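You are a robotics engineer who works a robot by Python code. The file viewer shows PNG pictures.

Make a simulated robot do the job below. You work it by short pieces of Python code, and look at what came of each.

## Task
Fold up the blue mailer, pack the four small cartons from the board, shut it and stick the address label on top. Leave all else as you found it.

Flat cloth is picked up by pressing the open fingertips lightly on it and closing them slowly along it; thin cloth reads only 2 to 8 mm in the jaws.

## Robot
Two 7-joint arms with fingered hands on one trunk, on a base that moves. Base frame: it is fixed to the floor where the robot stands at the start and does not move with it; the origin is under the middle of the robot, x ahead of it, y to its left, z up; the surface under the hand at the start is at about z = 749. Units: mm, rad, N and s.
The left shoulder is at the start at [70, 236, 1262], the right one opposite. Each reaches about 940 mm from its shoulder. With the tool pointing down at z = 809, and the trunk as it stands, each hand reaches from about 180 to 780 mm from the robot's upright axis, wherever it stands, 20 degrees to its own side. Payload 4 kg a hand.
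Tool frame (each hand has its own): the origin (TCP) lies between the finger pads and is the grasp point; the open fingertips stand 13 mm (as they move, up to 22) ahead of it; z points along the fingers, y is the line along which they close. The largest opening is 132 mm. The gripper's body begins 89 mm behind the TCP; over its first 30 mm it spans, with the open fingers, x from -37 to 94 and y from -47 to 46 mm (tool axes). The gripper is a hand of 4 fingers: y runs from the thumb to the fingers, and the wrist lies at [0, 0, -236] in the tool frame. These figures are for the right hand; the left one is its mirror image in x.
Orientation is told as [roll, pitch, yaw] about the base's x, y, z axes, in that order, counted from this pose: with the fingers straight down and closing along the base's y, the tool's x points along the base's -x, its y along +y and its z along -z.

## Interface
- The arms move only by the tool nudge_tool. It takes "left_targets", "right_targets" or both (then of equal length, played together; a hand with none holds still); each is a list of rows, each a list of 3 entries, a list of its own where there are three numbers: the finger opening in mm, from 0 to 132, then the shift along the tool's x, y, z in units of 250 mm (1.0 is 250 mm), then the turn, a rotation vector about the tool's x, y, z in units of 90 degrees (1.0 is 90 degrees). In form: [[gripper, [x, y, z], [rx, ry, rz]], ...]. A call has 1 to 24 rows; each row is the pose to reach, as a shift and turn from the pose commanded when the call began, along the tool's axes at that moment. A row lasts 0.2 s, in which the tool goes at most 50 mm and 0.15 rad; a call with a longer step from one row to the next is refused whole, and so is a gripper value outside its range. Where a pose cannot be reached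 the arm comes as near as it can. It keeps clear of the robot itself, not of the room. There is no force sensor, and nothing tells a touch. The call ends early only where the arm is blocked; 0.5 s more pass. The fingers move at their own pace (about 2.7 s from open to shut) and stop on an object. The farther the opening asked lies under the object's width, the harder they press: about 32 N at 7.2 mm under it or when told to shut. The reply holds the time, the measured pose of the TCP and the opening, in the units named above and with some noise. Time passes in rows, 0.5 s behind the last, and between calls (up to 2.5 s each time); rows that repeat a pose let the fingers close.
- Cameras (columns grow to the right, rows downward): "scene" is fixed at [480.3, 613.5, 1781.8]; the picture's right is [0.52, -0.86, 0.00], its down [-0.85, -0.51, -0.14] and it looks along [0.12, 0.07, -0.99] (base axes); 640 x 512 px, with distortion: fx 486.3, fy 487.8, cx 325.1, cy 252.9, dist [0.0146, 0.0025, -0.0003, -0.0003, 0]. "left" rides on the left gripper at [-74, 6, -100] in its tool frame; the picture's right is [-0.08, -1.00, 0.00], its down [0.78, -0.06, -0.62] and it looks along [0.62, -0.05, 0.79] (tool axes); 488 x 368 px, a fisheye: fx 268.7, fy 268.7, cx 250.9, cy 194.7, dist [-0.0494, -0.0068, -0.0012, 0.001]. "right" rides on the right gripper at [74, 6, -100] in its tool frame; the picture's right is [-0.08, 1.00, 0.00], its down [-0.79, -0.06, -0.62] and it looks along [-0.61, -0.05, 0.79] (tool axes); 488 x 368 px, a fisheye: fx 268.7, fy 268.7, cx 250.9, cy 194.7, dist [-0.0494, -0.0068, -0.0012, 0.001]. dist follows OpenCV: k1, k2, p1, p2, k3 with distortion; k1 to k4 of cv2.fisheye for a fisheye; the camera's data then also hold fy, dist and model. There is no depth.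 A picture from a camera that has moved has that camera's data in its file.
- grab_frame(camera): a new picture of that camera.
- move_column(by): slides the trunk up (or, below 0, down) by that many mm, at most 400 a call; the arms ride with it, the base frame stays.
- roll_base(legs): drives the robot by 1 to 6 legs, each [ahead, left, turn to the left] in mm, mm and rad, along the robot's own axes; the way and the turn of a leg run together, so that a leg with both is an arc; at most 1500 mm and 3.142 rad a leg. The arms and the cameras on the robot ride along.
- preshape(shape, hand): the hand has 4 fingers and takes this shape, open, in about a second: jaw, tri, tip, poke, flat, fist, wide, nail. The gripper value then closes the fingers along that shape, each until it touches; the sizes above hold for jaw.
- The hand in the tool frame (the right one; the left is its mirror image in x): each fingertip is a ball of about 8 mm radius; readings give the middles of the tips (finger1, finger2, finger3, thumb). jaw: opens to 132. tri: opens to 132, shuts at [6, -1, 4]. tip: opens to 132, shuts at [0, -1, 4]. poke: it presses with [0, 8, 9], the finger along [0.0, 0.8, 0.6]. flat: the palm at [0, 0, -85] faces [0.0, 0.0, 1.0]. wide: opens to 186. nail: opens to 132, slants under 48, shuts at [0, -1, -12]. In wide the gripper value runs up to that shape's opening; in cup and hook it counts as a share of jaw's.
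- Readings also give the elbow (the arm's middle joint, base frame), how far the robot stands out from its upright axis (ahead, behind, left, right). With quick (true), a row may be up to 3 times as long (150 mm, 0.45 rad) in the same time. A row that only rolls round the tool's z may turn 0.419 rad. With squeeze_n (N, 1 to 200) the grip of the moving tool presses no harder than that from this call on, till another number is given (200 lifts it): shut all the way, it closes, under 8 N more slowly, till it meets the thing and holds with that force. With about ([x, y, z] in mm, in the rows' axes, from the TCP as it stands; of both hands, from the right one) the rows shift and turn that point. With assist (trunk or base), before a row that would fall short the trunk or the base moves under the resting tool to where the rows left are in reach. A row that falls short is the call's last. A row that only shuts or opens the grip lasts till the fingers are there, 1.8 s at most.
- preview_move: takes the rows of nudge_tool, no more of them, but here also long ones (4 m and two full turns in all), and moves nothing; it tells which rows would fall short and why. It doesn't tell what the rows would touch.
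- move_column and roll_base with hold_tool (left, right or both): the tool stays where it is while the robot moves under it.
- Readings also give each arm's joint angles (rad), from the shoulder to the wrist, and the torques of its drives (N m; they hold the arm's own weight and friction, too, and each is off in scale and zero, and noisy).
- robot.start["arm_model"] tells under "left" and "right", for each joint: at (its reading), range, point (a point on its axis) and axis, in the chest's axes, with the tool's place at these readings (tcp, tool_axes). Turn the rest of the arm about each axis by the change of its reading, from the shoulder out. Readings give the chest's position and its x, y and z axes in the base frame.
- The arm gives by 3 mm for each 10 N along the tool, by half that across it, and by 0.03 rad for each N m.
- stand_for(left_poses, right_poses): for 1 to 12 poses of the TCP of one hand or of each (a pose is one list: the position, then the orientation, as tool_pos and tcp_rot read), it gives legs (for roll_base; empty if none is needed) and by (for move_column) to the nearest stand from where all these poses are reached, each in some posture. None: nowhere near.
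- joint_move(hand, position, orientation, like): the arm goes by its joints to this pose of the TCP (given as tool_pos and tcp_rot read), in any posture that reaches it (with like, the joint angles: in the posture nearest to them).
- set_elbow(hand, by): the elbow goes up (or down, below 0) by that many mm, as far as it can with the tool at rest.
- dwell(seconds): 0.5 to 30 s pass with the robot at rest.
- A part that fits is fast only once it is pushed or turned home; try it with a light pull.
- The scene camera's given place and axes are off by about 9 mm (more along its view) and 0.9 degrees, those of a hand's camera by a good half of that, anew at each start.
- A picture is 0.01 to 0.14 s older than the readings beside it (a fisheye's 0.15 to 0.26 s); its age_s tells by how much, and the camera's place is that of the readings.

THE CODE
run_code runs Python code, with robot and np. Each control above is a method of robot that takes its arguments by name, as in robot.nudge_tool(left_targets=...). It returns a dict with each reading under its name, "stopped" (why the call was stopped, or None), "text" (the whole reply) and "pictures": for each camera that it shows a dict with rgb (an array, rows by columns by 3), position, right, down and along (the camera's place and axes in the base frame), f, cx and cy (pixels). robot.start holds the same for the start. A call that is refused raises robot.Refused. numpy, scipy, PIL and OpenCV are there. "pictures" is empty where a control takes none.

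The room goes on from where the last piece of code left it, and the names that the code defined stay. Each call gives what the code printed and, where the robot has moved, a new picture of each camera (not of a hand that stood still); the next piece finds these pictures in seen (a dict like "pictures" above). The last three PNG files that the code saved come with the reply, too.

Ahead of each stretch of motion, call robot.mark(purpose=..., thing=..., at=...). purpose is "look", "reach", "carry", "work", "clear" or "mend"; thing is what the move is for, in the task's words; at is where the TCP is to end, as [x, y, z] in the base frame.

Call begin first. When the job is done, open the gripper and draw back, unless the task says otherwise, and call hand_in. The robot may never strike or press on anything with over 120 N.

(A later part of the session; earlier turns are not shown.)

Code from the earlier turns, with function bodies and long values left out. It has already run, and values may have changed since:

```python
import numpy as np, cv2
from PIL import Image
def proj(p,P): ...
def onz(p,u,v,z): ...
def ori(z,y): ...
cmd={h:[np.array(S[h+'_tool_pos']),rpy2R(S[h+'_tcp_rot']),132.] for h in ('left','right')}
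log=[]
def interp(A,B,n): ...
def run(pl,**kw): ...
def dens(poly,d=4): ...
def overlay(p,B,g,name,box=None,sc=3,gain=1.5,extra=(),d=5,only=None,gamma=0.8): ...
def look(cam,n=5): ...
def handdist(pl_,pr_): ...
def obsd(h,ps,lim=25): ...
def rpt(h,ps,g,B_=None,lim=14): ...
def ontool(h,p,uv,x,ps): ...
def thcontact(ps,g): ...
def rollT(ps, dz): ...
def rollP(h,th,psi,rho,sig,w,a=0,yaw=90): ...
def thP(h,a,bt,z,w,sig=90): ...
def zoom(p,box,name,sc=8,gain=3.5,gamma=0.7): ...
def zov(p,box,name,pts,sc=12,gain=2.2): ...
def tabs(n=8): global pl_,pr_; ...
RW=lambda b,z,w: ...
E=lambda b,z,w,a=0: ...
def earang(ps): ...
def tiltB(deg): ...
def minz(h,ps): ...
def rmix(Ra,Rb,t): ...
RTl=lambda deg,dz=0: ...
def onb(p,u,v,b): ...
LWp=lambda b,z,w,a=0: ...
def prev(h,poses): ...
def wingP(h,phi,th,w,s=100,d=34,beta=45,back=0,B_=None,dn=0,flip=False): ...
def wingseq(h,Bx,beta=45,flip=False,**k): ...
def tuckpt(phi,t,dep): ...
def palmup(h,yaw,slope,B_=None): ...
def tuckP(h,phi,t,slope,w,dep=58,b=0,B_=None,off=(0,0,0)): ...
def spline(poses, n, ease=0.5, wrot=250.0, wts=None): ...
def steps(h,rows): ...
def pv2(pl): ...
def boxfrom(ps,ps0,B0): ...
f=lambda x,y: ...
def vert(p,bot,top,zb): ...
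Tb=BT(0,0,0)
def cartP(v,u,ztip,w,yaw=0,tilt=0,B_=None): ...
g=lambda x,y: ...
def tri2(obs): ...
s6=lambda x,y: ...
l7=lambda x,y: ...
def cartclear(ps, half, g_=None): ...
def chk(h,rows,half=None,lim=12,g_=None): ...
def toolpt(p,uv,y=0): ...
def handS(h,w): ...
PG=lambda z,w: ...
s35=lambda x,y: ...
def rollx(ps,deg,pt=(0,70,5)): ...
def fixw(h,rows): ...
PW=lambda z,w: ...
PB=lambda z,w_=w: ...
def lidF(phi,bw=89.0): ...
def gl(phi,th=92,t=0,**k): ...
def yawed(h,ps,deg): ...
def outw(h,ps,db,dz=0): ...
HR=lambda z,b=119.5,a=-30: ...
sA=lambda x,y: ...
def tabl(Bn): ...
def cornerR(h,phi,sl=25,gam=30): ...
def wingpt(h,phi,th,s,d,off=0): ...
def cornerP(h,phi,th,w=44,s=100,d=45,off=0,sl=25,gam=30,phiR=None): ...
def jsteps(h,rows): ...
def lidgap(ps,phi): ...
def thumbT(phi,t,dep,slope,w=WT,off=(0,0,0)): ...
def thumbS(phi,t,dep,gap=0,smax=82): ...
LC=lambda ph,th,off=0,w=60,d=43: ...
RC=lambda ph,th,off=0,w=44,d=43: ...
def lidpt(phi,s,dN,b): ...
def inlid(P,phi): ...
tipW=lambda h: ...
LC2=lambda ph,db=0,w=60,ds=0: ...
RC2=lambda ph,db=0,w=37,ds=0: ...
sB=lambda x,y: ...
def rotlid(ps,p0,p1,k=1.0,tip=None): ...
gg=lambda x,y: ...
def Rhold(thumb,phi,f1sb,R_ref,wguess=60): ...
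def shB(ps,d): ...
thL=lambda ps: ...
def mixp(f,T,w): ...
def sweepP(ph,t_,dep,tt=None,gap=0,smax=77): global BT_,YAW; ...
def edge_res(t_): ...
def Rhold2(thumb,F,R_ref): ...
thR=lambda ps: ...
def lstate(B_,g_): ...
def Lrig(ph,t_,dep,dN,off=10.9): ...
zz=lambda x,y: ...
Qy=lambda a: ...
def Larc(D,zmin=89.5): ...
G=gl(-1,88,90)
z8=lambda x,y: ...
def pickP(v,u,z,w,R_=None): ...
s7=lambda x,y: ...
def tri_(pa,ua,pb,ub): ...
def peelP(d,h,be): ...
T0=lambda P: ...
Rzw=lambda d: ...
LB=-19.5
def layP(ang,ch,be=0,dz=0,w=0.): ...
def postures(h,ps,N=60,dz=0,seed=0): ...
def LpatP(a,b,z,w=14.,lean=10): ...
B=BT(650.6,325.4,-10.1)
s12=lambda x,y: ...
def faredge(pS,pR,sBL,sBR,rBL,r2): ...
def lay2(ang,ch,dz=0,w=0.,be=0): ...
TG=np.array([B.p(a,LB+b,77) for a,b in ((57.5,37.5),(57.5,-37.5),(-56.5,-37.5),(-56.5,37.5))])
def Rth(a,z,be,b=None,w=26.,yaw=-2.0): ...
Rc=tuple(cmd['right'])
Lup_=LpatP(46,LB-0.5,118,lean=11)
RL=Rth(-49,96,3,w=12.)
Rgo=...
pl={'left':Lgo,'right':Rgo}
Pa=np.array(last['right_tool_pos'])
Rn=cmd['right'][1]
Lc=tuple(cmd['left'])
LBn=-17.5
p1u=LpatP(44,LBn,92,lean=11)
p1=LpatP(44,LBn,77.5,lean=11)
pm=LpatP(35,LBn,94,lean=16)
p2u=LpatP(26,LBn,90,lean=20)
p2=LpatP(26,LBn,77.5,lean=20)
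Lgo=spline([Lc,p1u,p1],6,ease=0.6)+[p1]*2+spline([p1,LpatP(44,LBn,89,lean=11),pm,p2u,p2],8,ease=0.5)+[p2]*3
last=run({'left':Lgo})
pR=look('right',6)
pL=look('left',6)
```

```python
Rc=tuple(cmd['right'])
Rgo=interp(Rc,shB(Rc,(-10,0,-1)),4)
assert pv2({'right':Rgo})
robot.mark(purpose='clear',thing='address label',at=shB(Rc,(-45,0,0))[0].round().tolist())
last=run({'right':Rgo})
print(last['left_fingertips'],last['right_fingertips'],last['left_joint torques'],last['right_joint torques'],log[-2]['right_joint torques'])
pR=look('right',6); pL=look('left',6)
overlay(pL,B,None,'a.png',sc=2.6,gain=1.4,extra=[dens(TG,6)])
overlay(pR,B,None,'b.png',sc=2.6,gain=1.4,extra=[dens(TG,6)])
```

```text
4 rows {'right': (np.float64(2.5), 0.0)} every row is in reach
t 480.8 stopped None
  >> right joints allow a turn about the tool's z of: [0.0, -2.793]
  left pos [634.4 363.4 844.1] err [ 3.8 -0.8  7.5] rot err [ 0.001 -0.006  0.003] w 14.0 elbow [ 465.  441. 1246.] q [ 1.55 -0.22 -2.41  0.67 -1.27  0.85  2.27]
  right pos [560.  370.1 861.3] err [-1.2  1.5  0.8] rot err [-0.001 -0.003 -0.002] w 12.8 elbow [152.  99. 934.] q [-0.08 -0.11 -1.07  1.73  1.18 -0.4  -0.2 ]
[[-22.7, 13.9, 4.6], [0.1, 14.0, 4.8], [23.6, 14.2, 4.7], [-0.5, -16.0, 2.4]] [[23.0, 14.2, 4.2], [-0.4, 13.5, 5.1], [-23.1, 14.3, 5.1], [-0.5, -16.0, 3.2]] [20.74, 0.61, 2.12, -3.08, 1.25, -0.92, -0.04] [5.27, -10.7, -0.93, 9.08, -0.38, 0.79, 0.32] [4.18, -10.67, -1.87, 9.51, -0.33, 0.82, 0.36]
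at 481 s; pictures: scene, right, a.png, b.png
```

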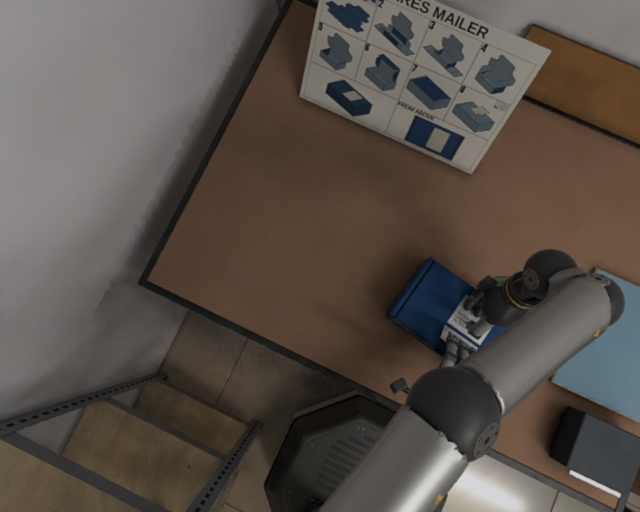

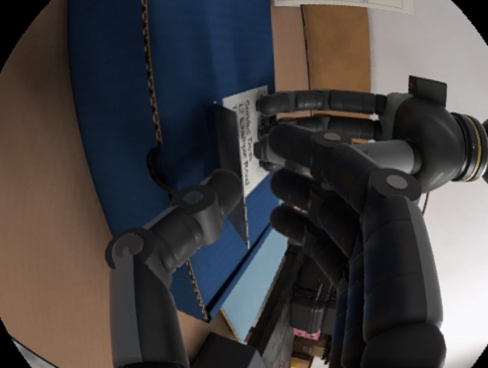

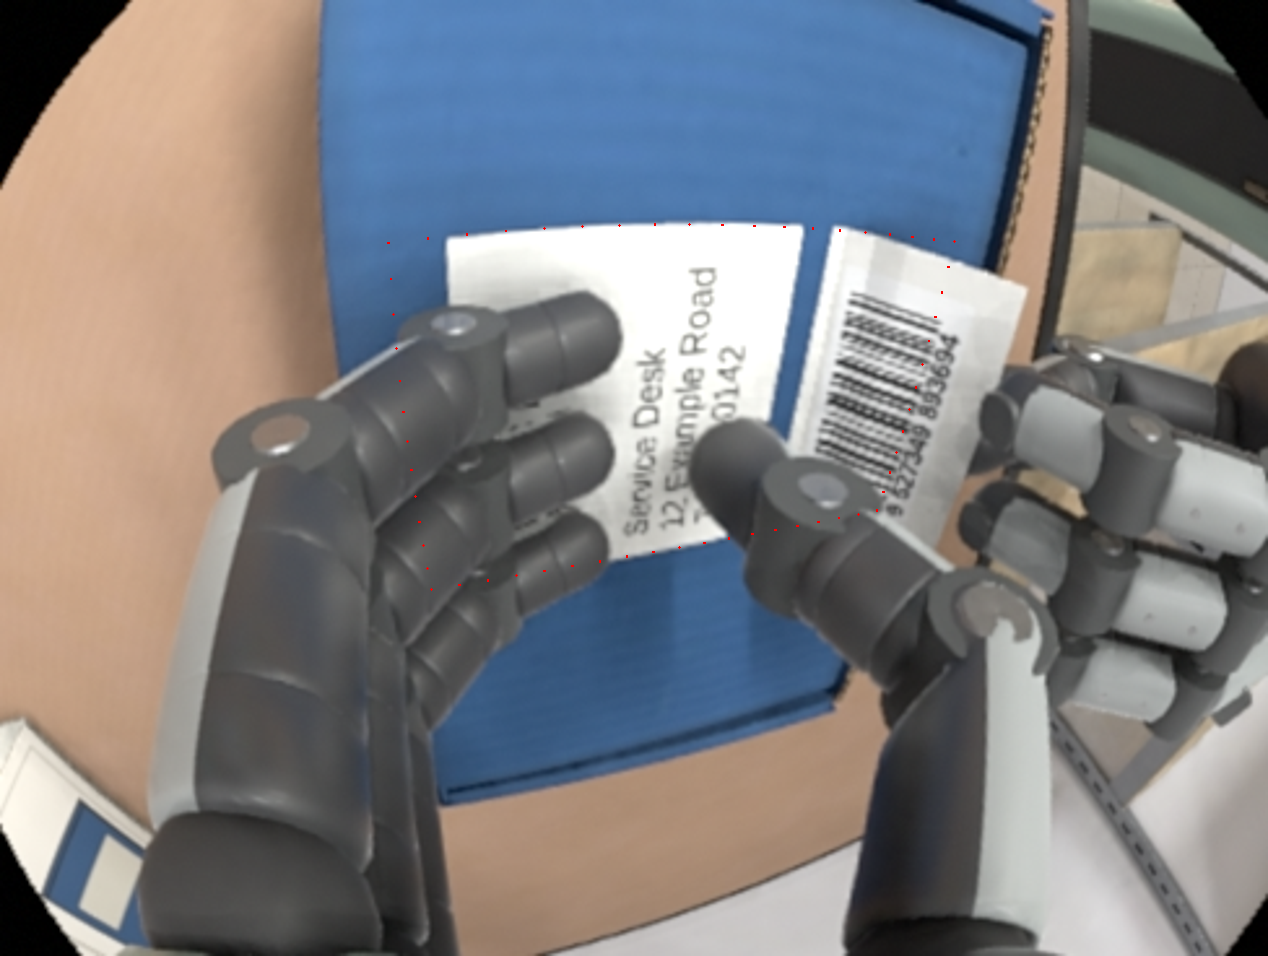

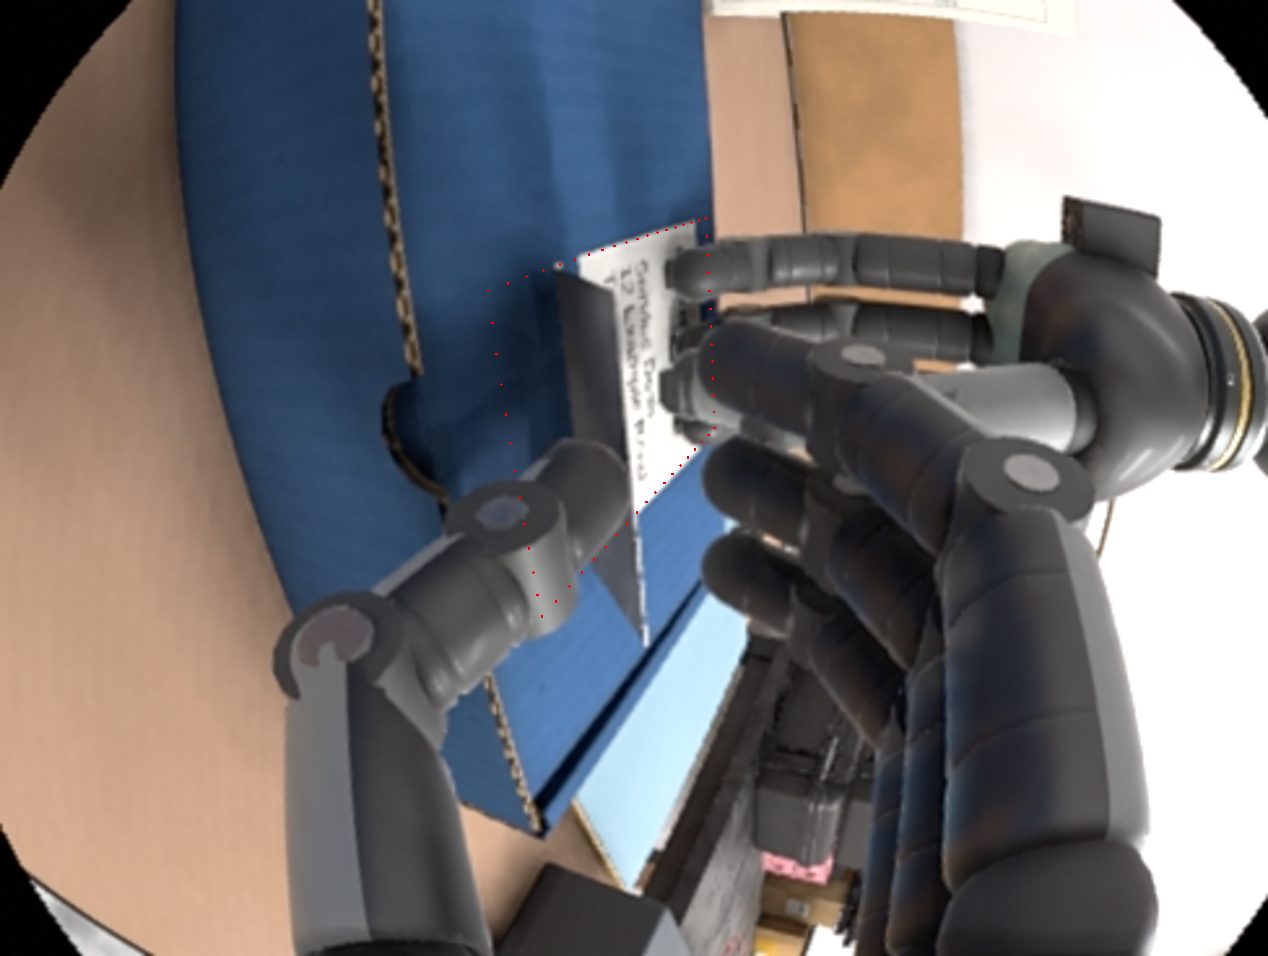

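```python
Rc=tuple(cmd['right'])
Rgo=spline([Rc,shB(Rc,(-14,0,0)),shB(Rc,(-34,-3,3))],5,ease=0.5)
assert pv2({'right':Rgo})
last=run({'right':Rgo})
print(last['left_fingertips'],last['right_fingertips'])
pR=look('right',6); pL=look('left',6)
overlay(pL,B,None,'a.png',sc=2.6,gain=1.4,extra=[dens(TG,6)])
overlay(pR,B,None,'b.png',sc=2.6,gain=1.4,extra=[dens(TG,6)])
```

```text
5 rows {'right': (np.float64(8.5), 0.0)} every row is in reach
t 482.8 stopped None
  >> right joints allow a turn about the tool's z of: [0.175, -2.793]
  left pos [633.9 363.5 844.6] err [ 3.3 -0.7  8. ] rot err [-0.001 -0.006  0.004] w 15.4 elbow [ 465.  441. 1246.] q [ 1.55 -0.22 -2.41  0.67 -1.27  0.85  2.27]
  right pos [526.7 370.3 863.2] err [-0.3  1.8 -0.3] rot err [-0.001 -0.003 -0.002] w 12.8 elbow [131.  95. 932.] q [-0.14 -0.1  -1.12  1.77  1.23 -0.35 -0.24]
[[-22.7, 15.1, 5.6], [0.1, 15.1, 4.8], [23.3, 15.8, 4.7], [-0.5, -16.0, 2.4]] [[23.0, 14.2, 4.2], [-0.4, 13.5, 5.1], [-23.1, 14.3, 5.1], [-0.5, -16.0, 3.2]]
at 483 s; pictures: scene, right, a.png, b.png
```

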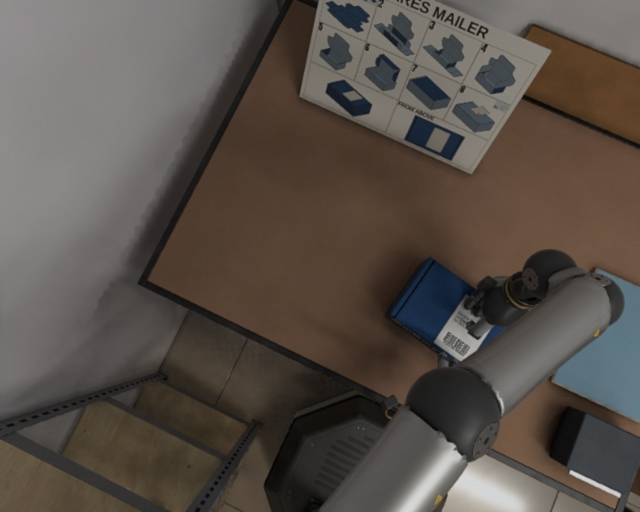

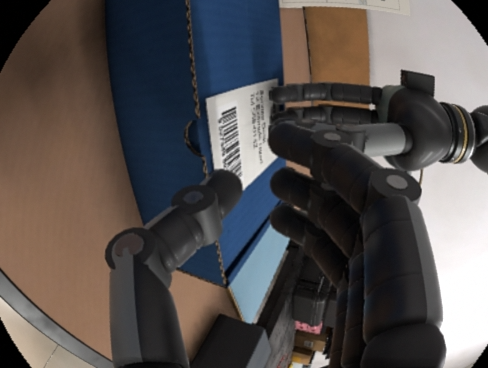

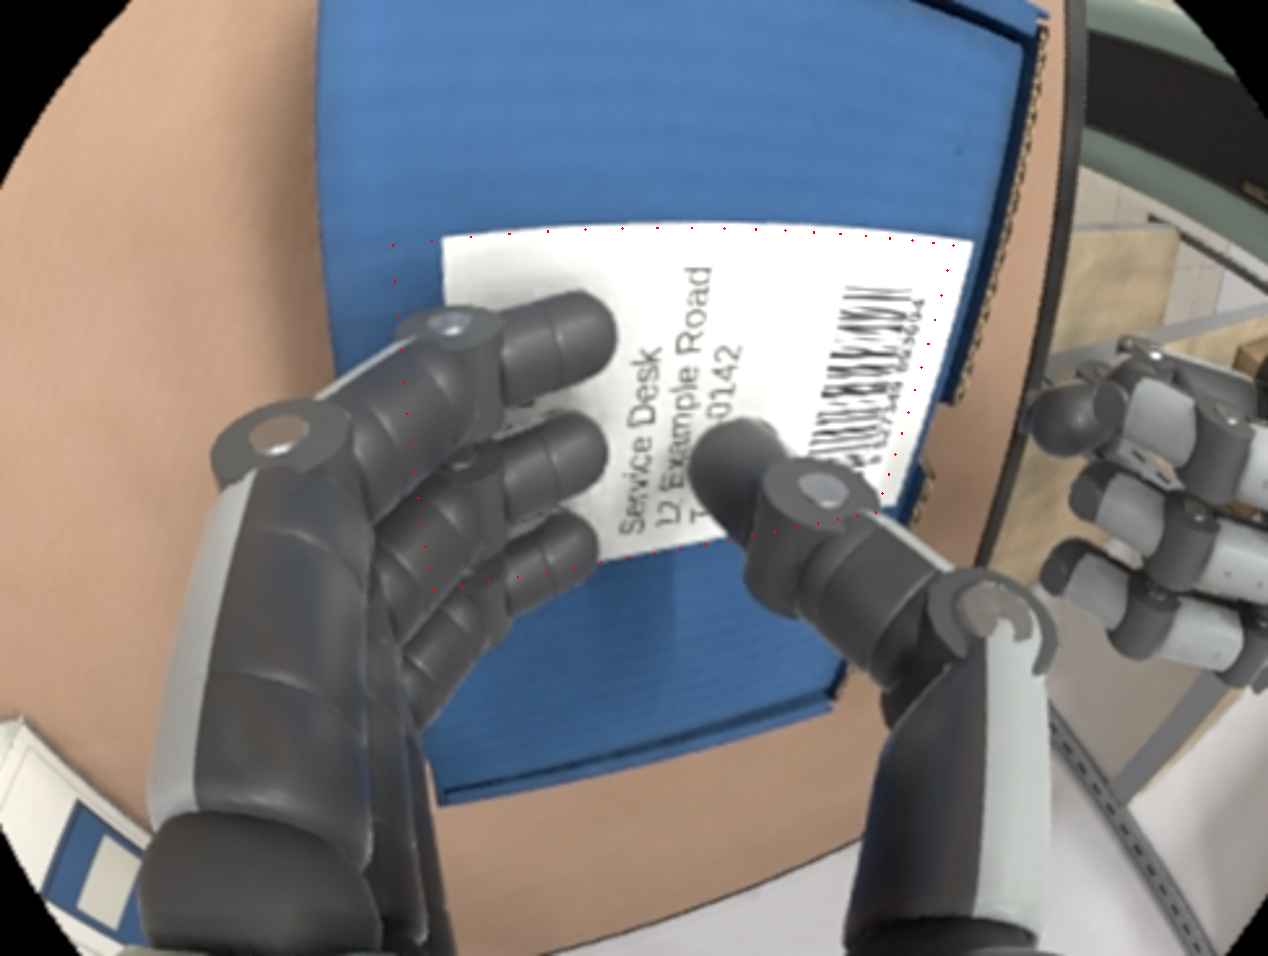

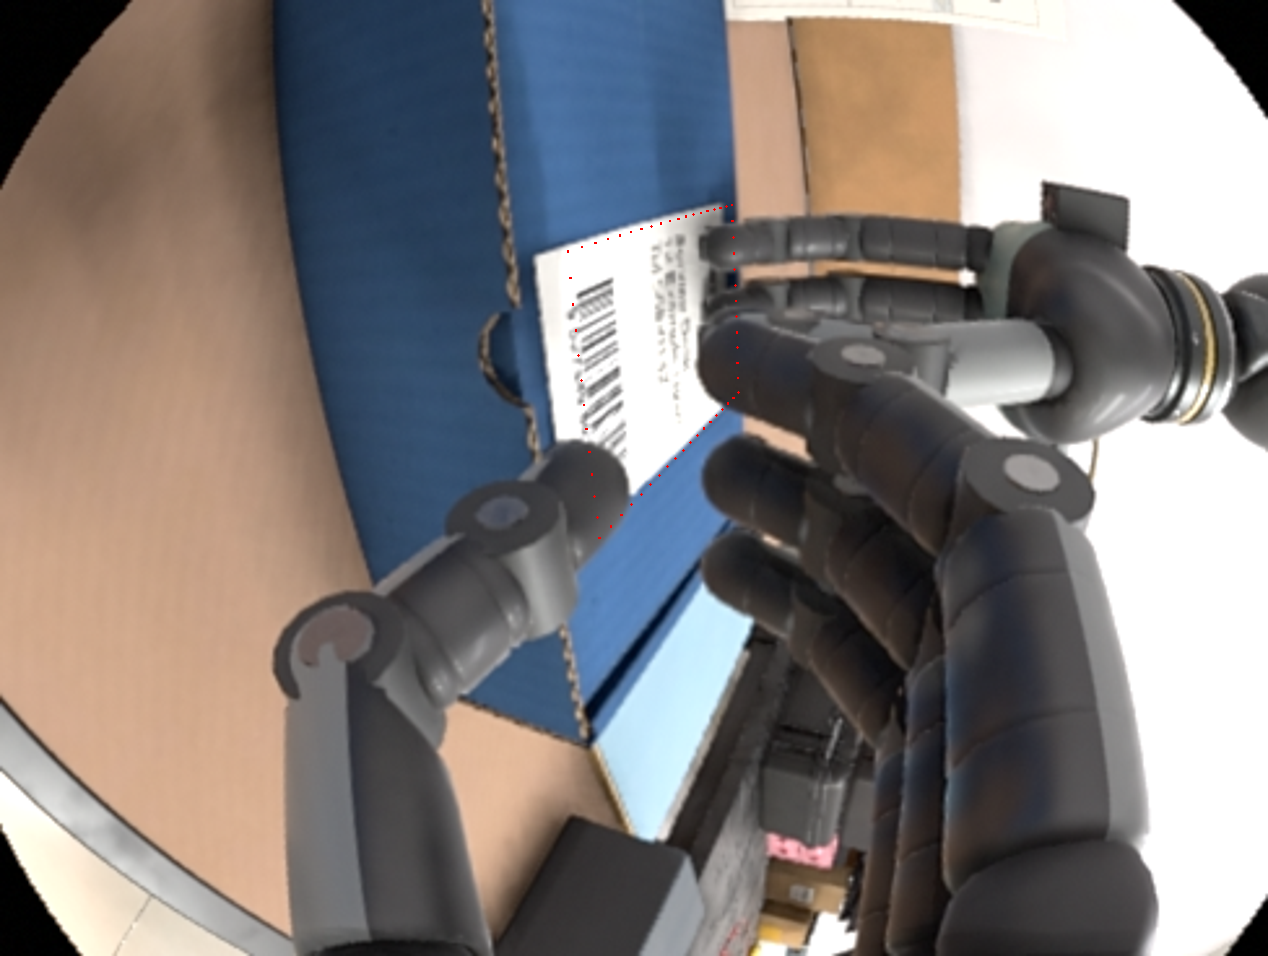

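```python
Lc=tuple(cmd['left']); Rc=tuple(cmd['right']); LC_=-19.0
pats=[(14,-8.5,16),(4,8.5,13),(-6,-8.5,10),(-16,8.5,9),(-26,-8.5,9),(-36,8.5,9),(-47,-8.5,9),(-56,8.5,9),(-57,-8.5,9)]
prevp=(26,1.5,20); Lgo=[]
for k,(a,db,ln) in enumerate(pats):
    m=lambda f,z:LpatP(prevp[0]+f*(a-prevp[0]),LC_+prevp[1]+f*(db-prevp[1]),z,lean=prevp[2]+f*(ln-prevp[2]))
    Lgo+=[m(0.08,91),m(0.92,91.5),m(1,79),m(1,78.5)]; prevp=(a,db,ln)
Rrest=(Tb.p(500,150,885-749.3),Rzw(14)@Rc[1],80.)
Rgo=fixw('right',spline([Rc,(shB(Rc,(-25,-55,18))[0],Rzw(5)@Rc[1],36.),Rrest],13,ease=0.6)); Rgo=Rgo+[Rgo[-1]]*(len(Lgo)-len(Rgo))
print(min(handdist(a,b)[2] for a,b in zip(Lgo,Rgo)),[ (rpt('right',p,G,lim=14),obsd('right',p,30)) for p in Rgo[:13:2]],minz('right',Rrest))
print(rpt('left',Lgo[-1],G,lim=6))
ok1=pv2({'left':Lgo[:20],'right':Rgo[:20]}); ok2=pv2({'left':Lgo[1::2],'right':Rgo[1::2]}); jsteps('right',Rgo[:13:3]); jsteps('left',Lgo[3::8])
assert ok1 and ok2
robot.mark(purpose='work',thing='address label',at=Lgo[-1][0].round().tolist())
last=run({'left':Lgo[:20],'right':Rgo[:20]})
assert not last['stopped']
last=run({'left':Lgo[20:]})
pL=look('left',6); overlay(pL,B,None,'a.png',sc=2.6,gain=1.4,extra=[dens(TG,6)])
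```

```text
46 [('', ''), ('', ''), ('', ''), ('', ''), ('', ''), ('', ''), ('', '')] ('thtip', 80.6)
f1tip/l:-4 f3tip/t:2 f2tip/f:6
20 rows {'left': (np.float64(16.8), 0.059), 'right': (np.float64(17.8), 0.024)} every row is in reach
18 rows {'left': (np.float64(22.7), 0.064), 'right': (np.float64(35.5), 0.047)} every row is in reach
0 [-0.15 -0.08 -1.12  1.8   1.23 -0.36 -0.25] e0.000 dq0.03 elb [134.  73. 932.]
1 [-0.2   0.05 -1.15  1.99  1.22 -0.4  -0.29] e0.000 dq0.19 elb [116.  27. 930.]
2 [-0.23  0.26 -1.14  2.16  1.15 -0.46 -0.24] e0.000 dq0.21 elb [106. -46. 937.]
3 [-0.25  0.5  -1.11  2.29  1.05 -0.5  -0.1 ] e0.000 dq0.24 elb [ 106. -126.  962.]
4 [-0.26  0.68 -1.08  2.34  0.98 -0.5   0.05] e0.000 dq0.18 elb [ 113. -180.  991.]
0 [ 1.54 -0.07 -2.14  0.88 -1.31  0.53  2.34] e0.000 dq0.33 elb [ 510.  438. 1248.]
1 [ 1.55  0.1  -2.    1.22 -1.26  0.26  2.51] e0.000 dq0.34 elb [ 513.  497. 1254.]
2 [ 1.55  0.16 -1.97  1.36 -1.25  0.2   2.59] e0.000 dq0.14 elb [ 512.  517. 1255.]
3 [ 1.54  0.2  -1.96  1.46 -1.25  0.16  2.64] e0.000 dq0.10 elb [ 511.  532. 1255.]
4 [ 1.54  0.22 -1.96  1.51 -1.25  0.14  2.67] e0.000 dq0.05 elb [ 510.  538. 1254.]
t 488.0 stopped None
  >> left joints allow a turn about the tool's z of: [5.934, -0.524]
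  >> right joints allow a turn about the tool's z of: [2.967, -2.967]
  left pos [577.2 357.6 839.5] err [ 0.9 -1.2  4.4] rot err [-0.    -0.    -0.001] w 14.4 elbow [ 469.  563. 1269.] q [ 1.59  0.15 -2.02  1.39 -1.21  0.23  2.63]
  right pos [483.4 195.7 885.8] err [-1.   1.2  0.8] rot err [-0.     0.003 -0.003] w 79.4 elbow [ 123. -163.  994.] q [-0.28  0.67 -1.07  2.35  0.98 -0.49  0.04]
t 491.5 stopped None
  >> left joints allow a turn about the tool's z of: [5.934, -0.349]
  left pos [546.  360.9 838.3] err [ 0.6 -0.6  3.2] rot err [-0.    -0.    -0.001] w 15.2 elbow [ 464.  580. 1267.] q [ 1.59  0.2  -2.01  1.54 -1.2   0.18  2.71]
  right pos [483.5 195.8 885.8] err [-0.9  1.3  0.8] rot err [-0.     0.003 -0.003] w 79.4 elbow [ 126. -165.  994.] q [-0.28  0.67 -1.07  2.35  0.98 -0.49  0.04]
at 492 s; pictures: scene, right, left, a.png
```

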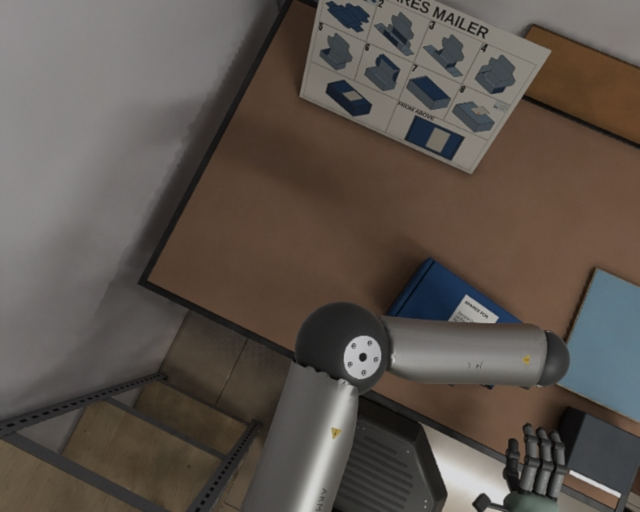

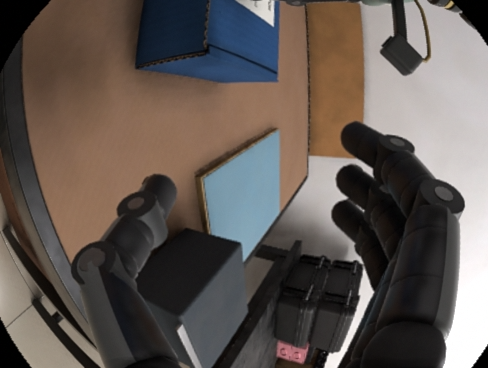

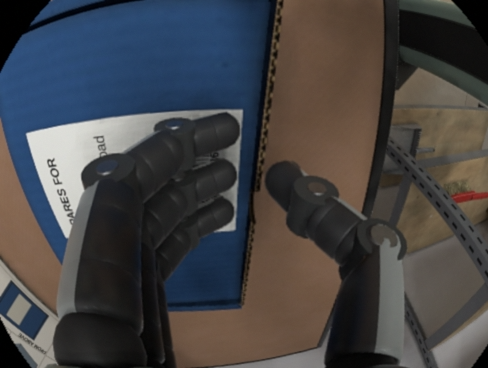

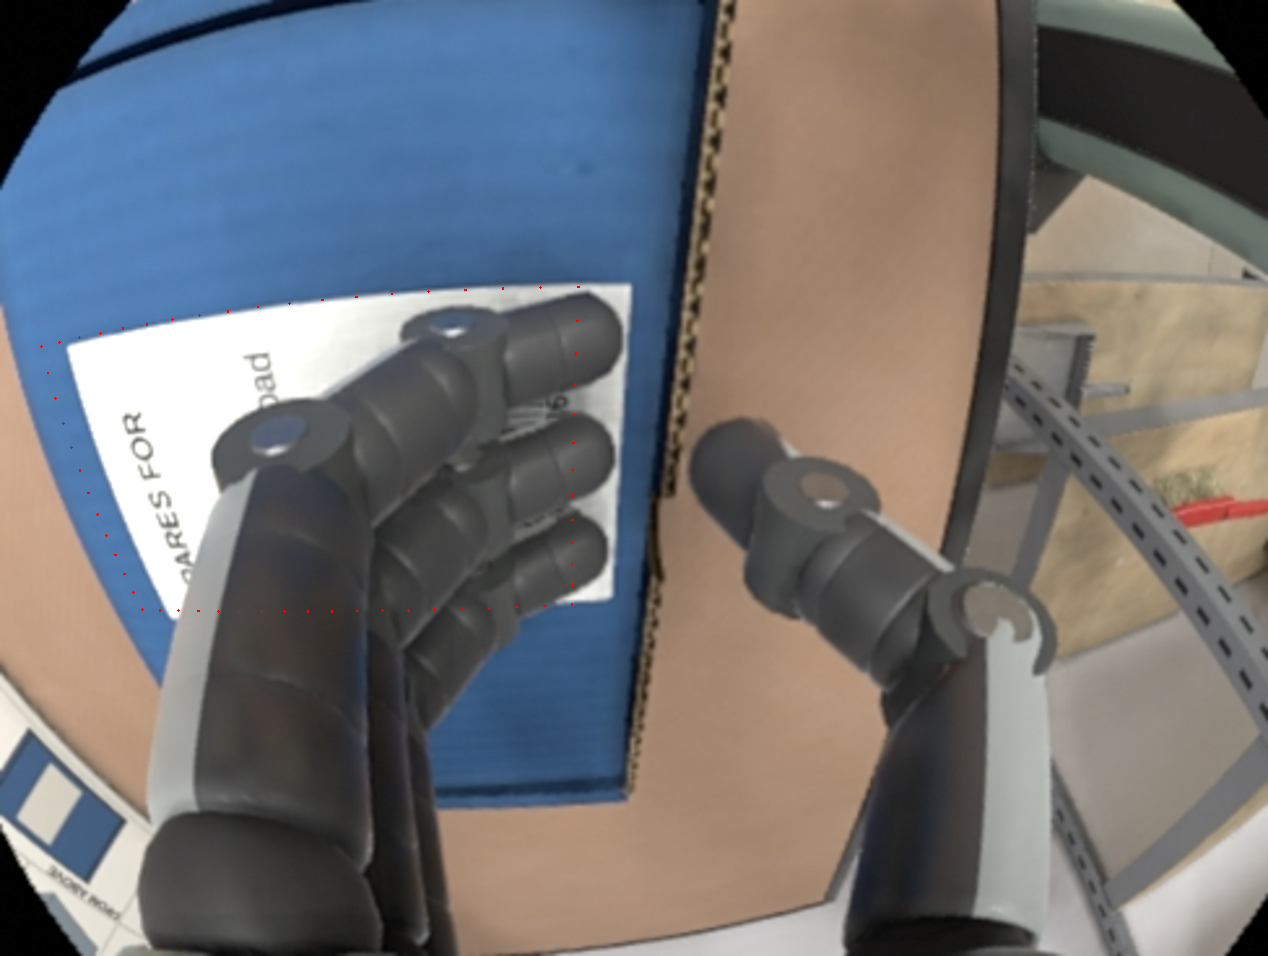

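```python
Lc=tuple(cmd['left'])
Lrest=(B.p(-75,150,215),B.R@Qy(-12)@ori([0,0,-1],[1,0,0]),80.)
Lgo=fixw('left',spline([Lc,shB(Lc,(0,0,22)),(shB(Lc,(-6,50,85))[0],rmix(Lc[1],Lrest[1],0.35),42.),Lrest],13,ease=0.6))
print([rpt('left',p,G,lim=8) for p in Lgo[:5]]); assert pv2({'left':Lgo}); jsteps('left',Lgo[::4])
robot.mark(purpose='clear',thing='blue mailer',at=Lrest[0].round().tolist())
last=run({'left':Lgo})
pS=look('scene',8); pR=look('right',8); pL=look('left',8)
overlay(pS,B,None,'a.png',box=(370,240,560,400),sc=6,gain=1.5)
zoom(pR,(110,0,310,100),'b.png',6,2.2)
overlay(pL,B,None,'c.png',sc=2.6,gain=1.4)
```

```text
['f1tip/l:6', '', '', '', '']
13 rows {'left': (np.float64(24.7), 0.042)} every row is in reach
0 [ 1.6   0.21 -2.01  1.54 -1.2   0.19  2.71] e0.000 dq0.01 elb [ 511.  535. 1273.]
1 [ 1.73  0.38 -1.96  1.78 -1.24  0.14  2.77] e0.000 dq0.24 elb [ 496.  591. 1317.]
2 [ 1.85  0.65 -1.97  2.   -1.23  0.01  2.71] e0.000 dq0.27 elb [ 450.  677. 1344.]
3 [ 1.9   0.86 -2.01  2.07 -1.19 -0.08  2.56] e0.000 dq0.21 elb [ 402.  734. 1342.]
t 495.2 stopped None
  >> left joints allow a turn about the tool's z of: [5.585, -0.349]
  left pos [557.7 539.2 961.9] err [ 1.   0.5 -2.4] rot err [-0.003 -0.    -0.001] w 78.9 elbow [ 336.  768. 1343.] q [ 1.92  0.86 -2.01  2.09 -1.19 -0.07  2.58]
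  right pos [484.5 196.4 886.4] err [0.1 1.9 1.4] rot err [-0.     0.003 -0.003] w 79.4 elbow [ 125. -163.  990.] q [-0.28  0.67 -1.07  2.36  0.98 -0.5   0.03]
at 495 s; pictures: scene, left, a.png, b.png, c.png
```

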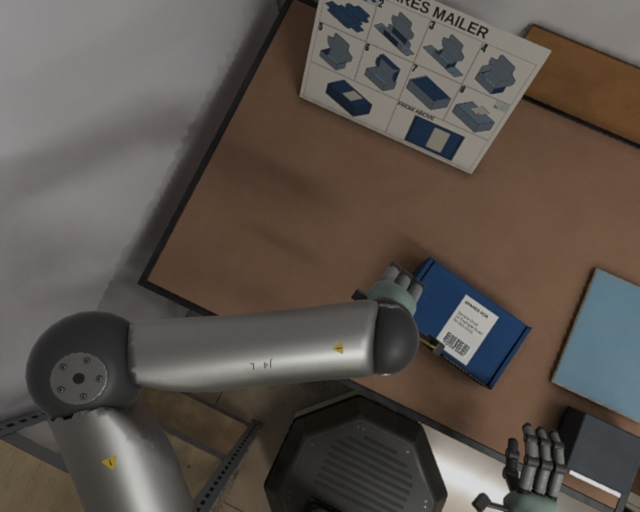

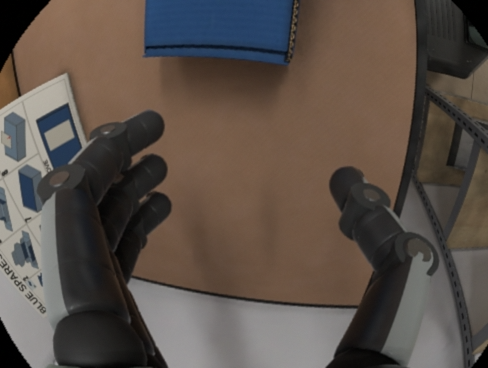

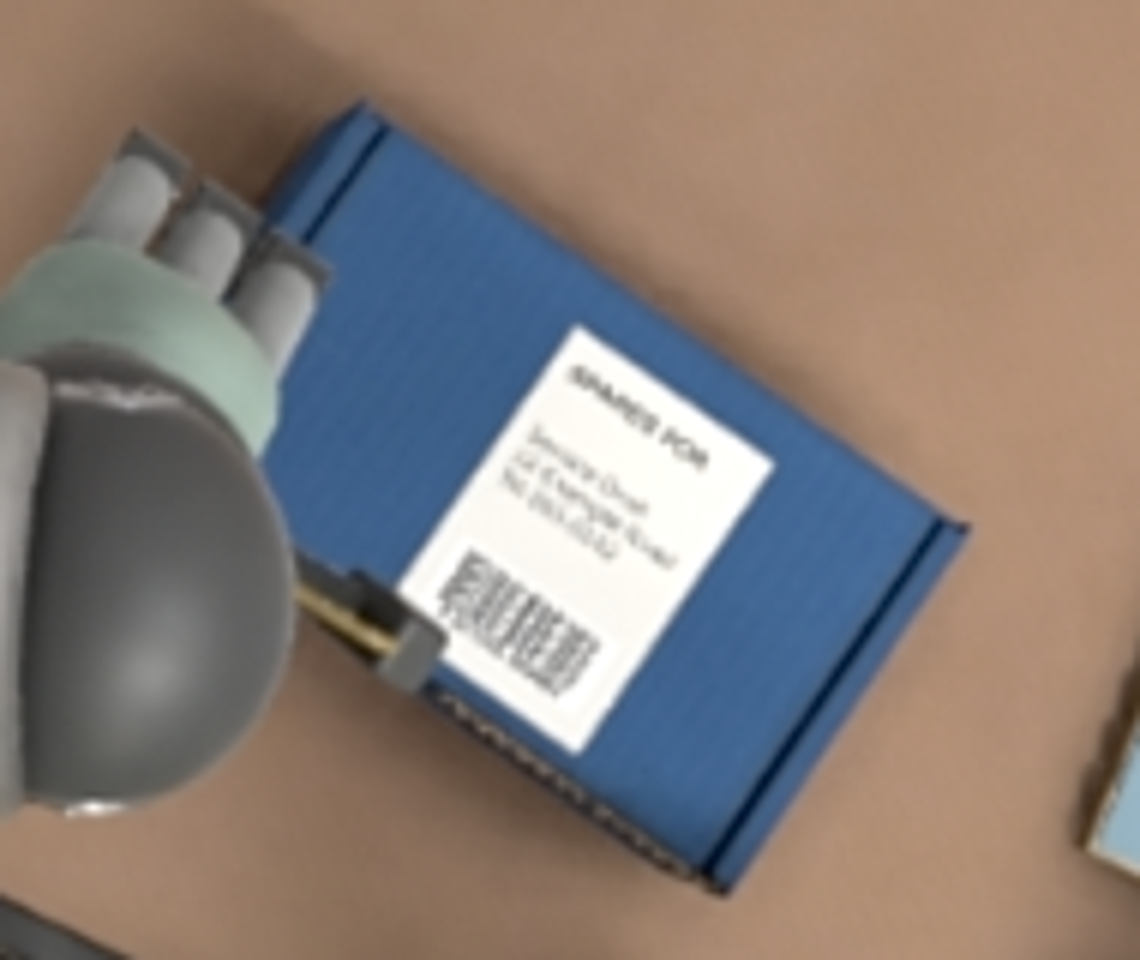

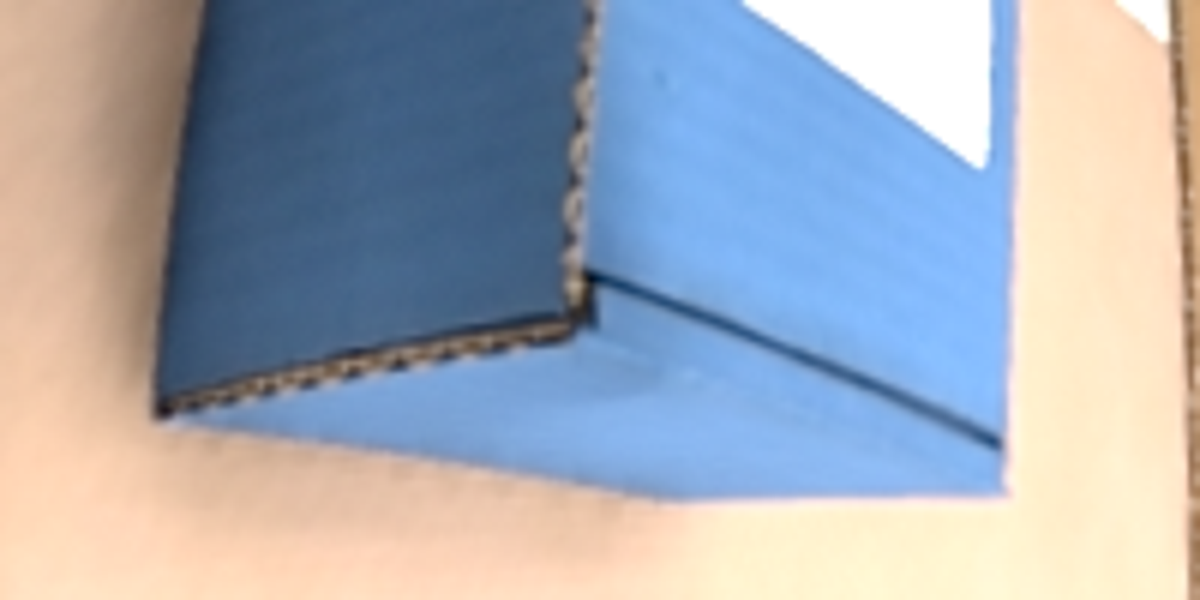

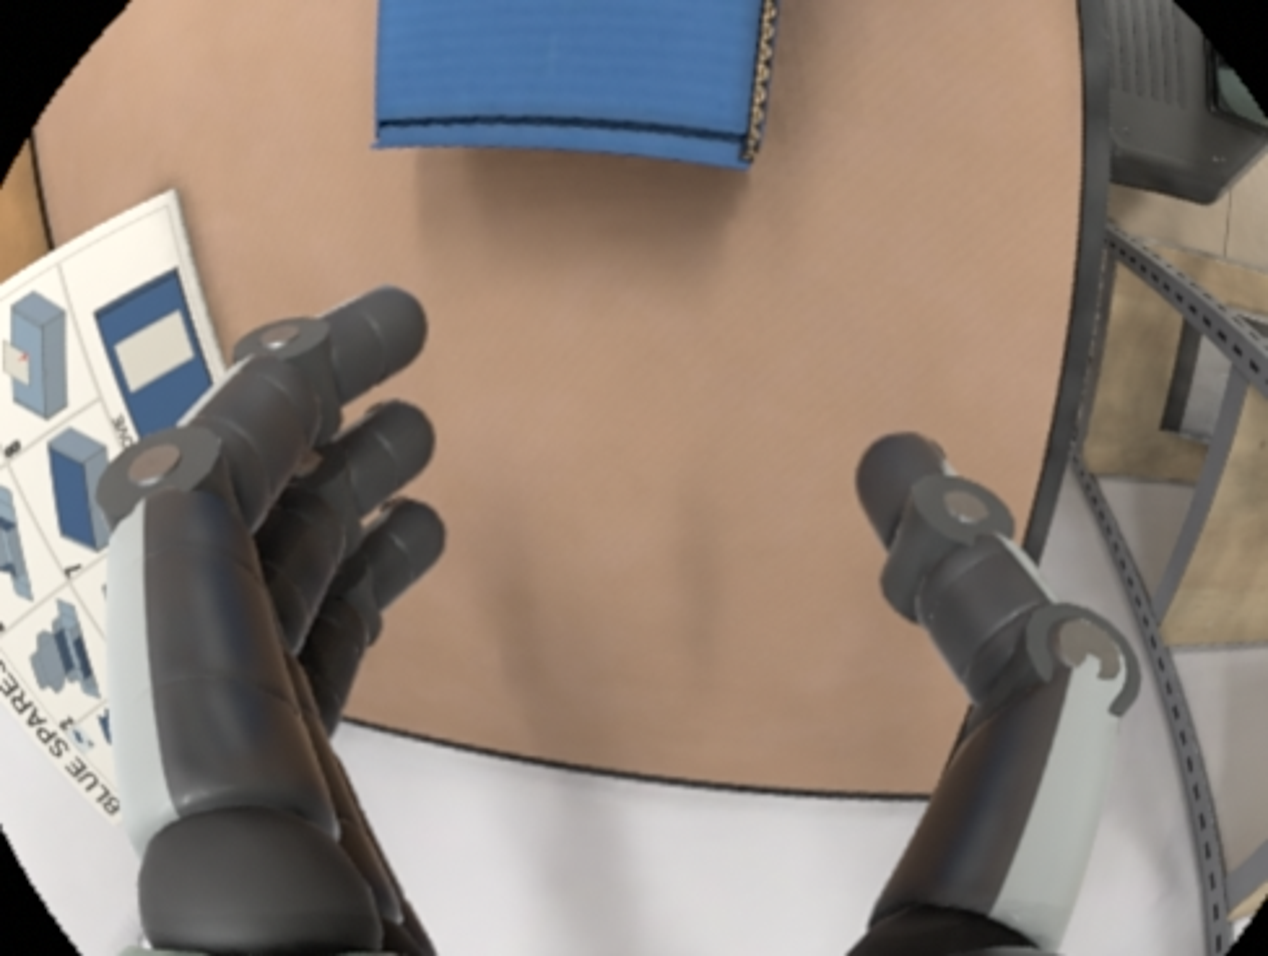

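```python
r=robot.dwell(seconds=6)
pR2=look('right',8); pS2=look('scene',8)
zoom(pR2,(110,0,310,100),'a.png',6,2.2)
d=np.abs(pR2['rgb'].astype(float)-pR['rgb'].astype(float))[0:90,130:290].mean(2); print('change near box: mean %.2f max %.1f'%(d.mean(),d.max()))
s0=robot.start['pictures']['scene']['rgb']
Image.fromarray(np.hstack([np.clip(s0*1.5,0,255).astype(np.uint8),np.clip(pS2['rgb']*1.5,0,255).astype(np.uint8)])).save('b.png')
print([B.inv(onz(pS2,370+x/6-.5,240+y/6-.5,749.3+77)).round(1).tolist() for x,y in ((577,323),(776,464),(578,755))])
```

```text
change near box: mean 0.70 max 29.1
[[48.2, 20.2, 77.0], [47.7, -57.7, 77.0], [-67.5, -56.5, 77.0]]
at 501 s; pictures: scene, a.png, b.png
```

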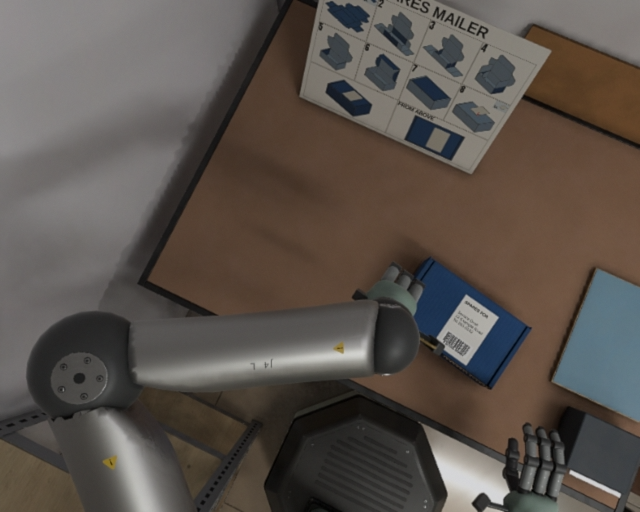

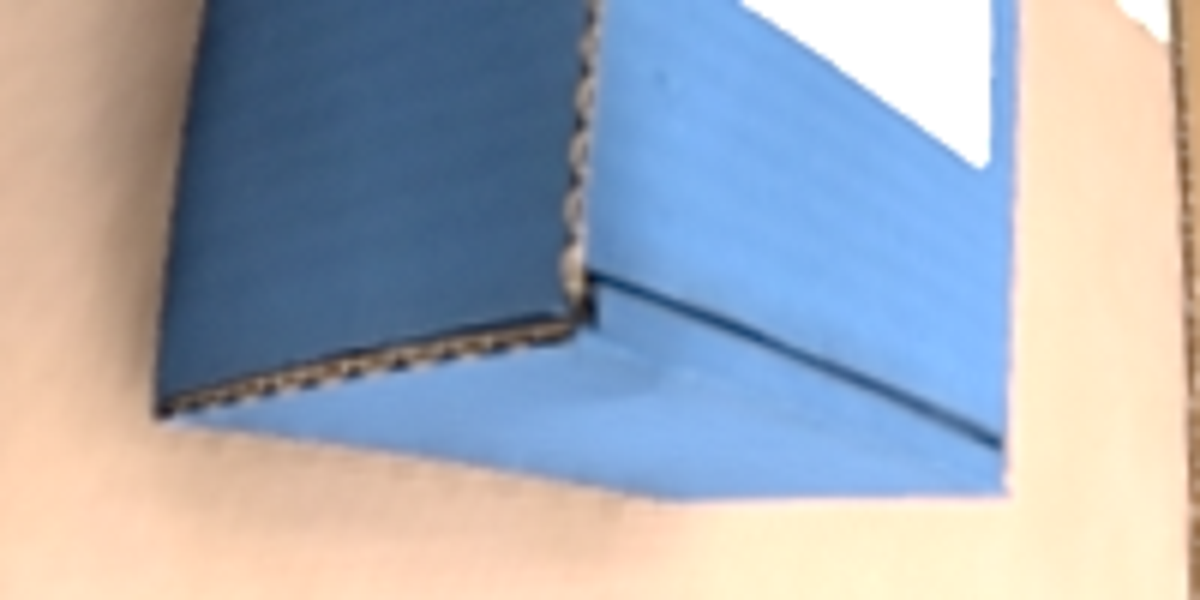

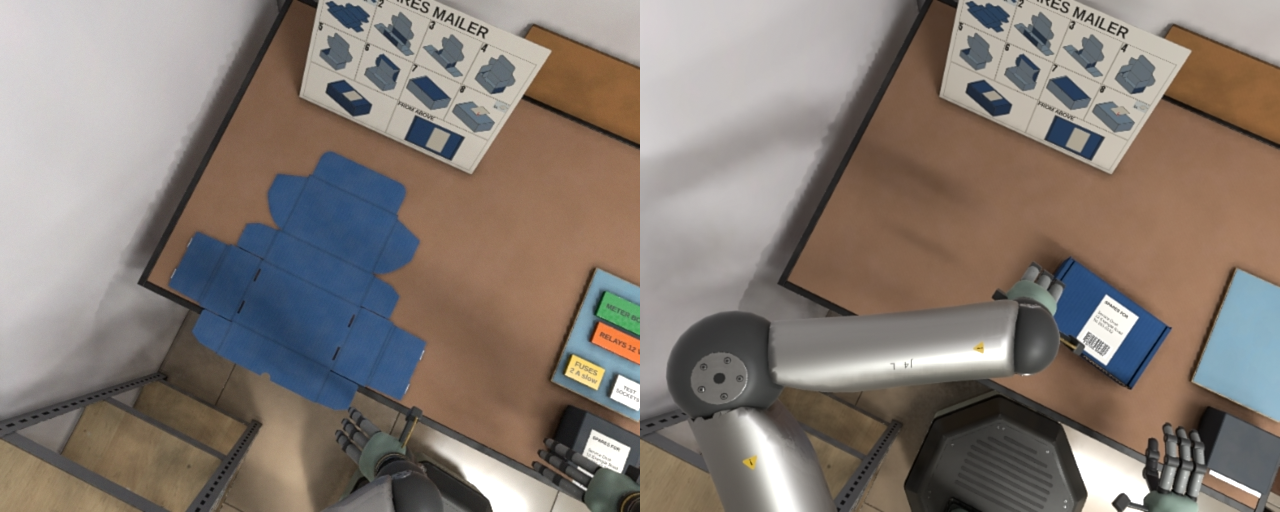

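Request:
hand_in()

```text
Handed in.
```

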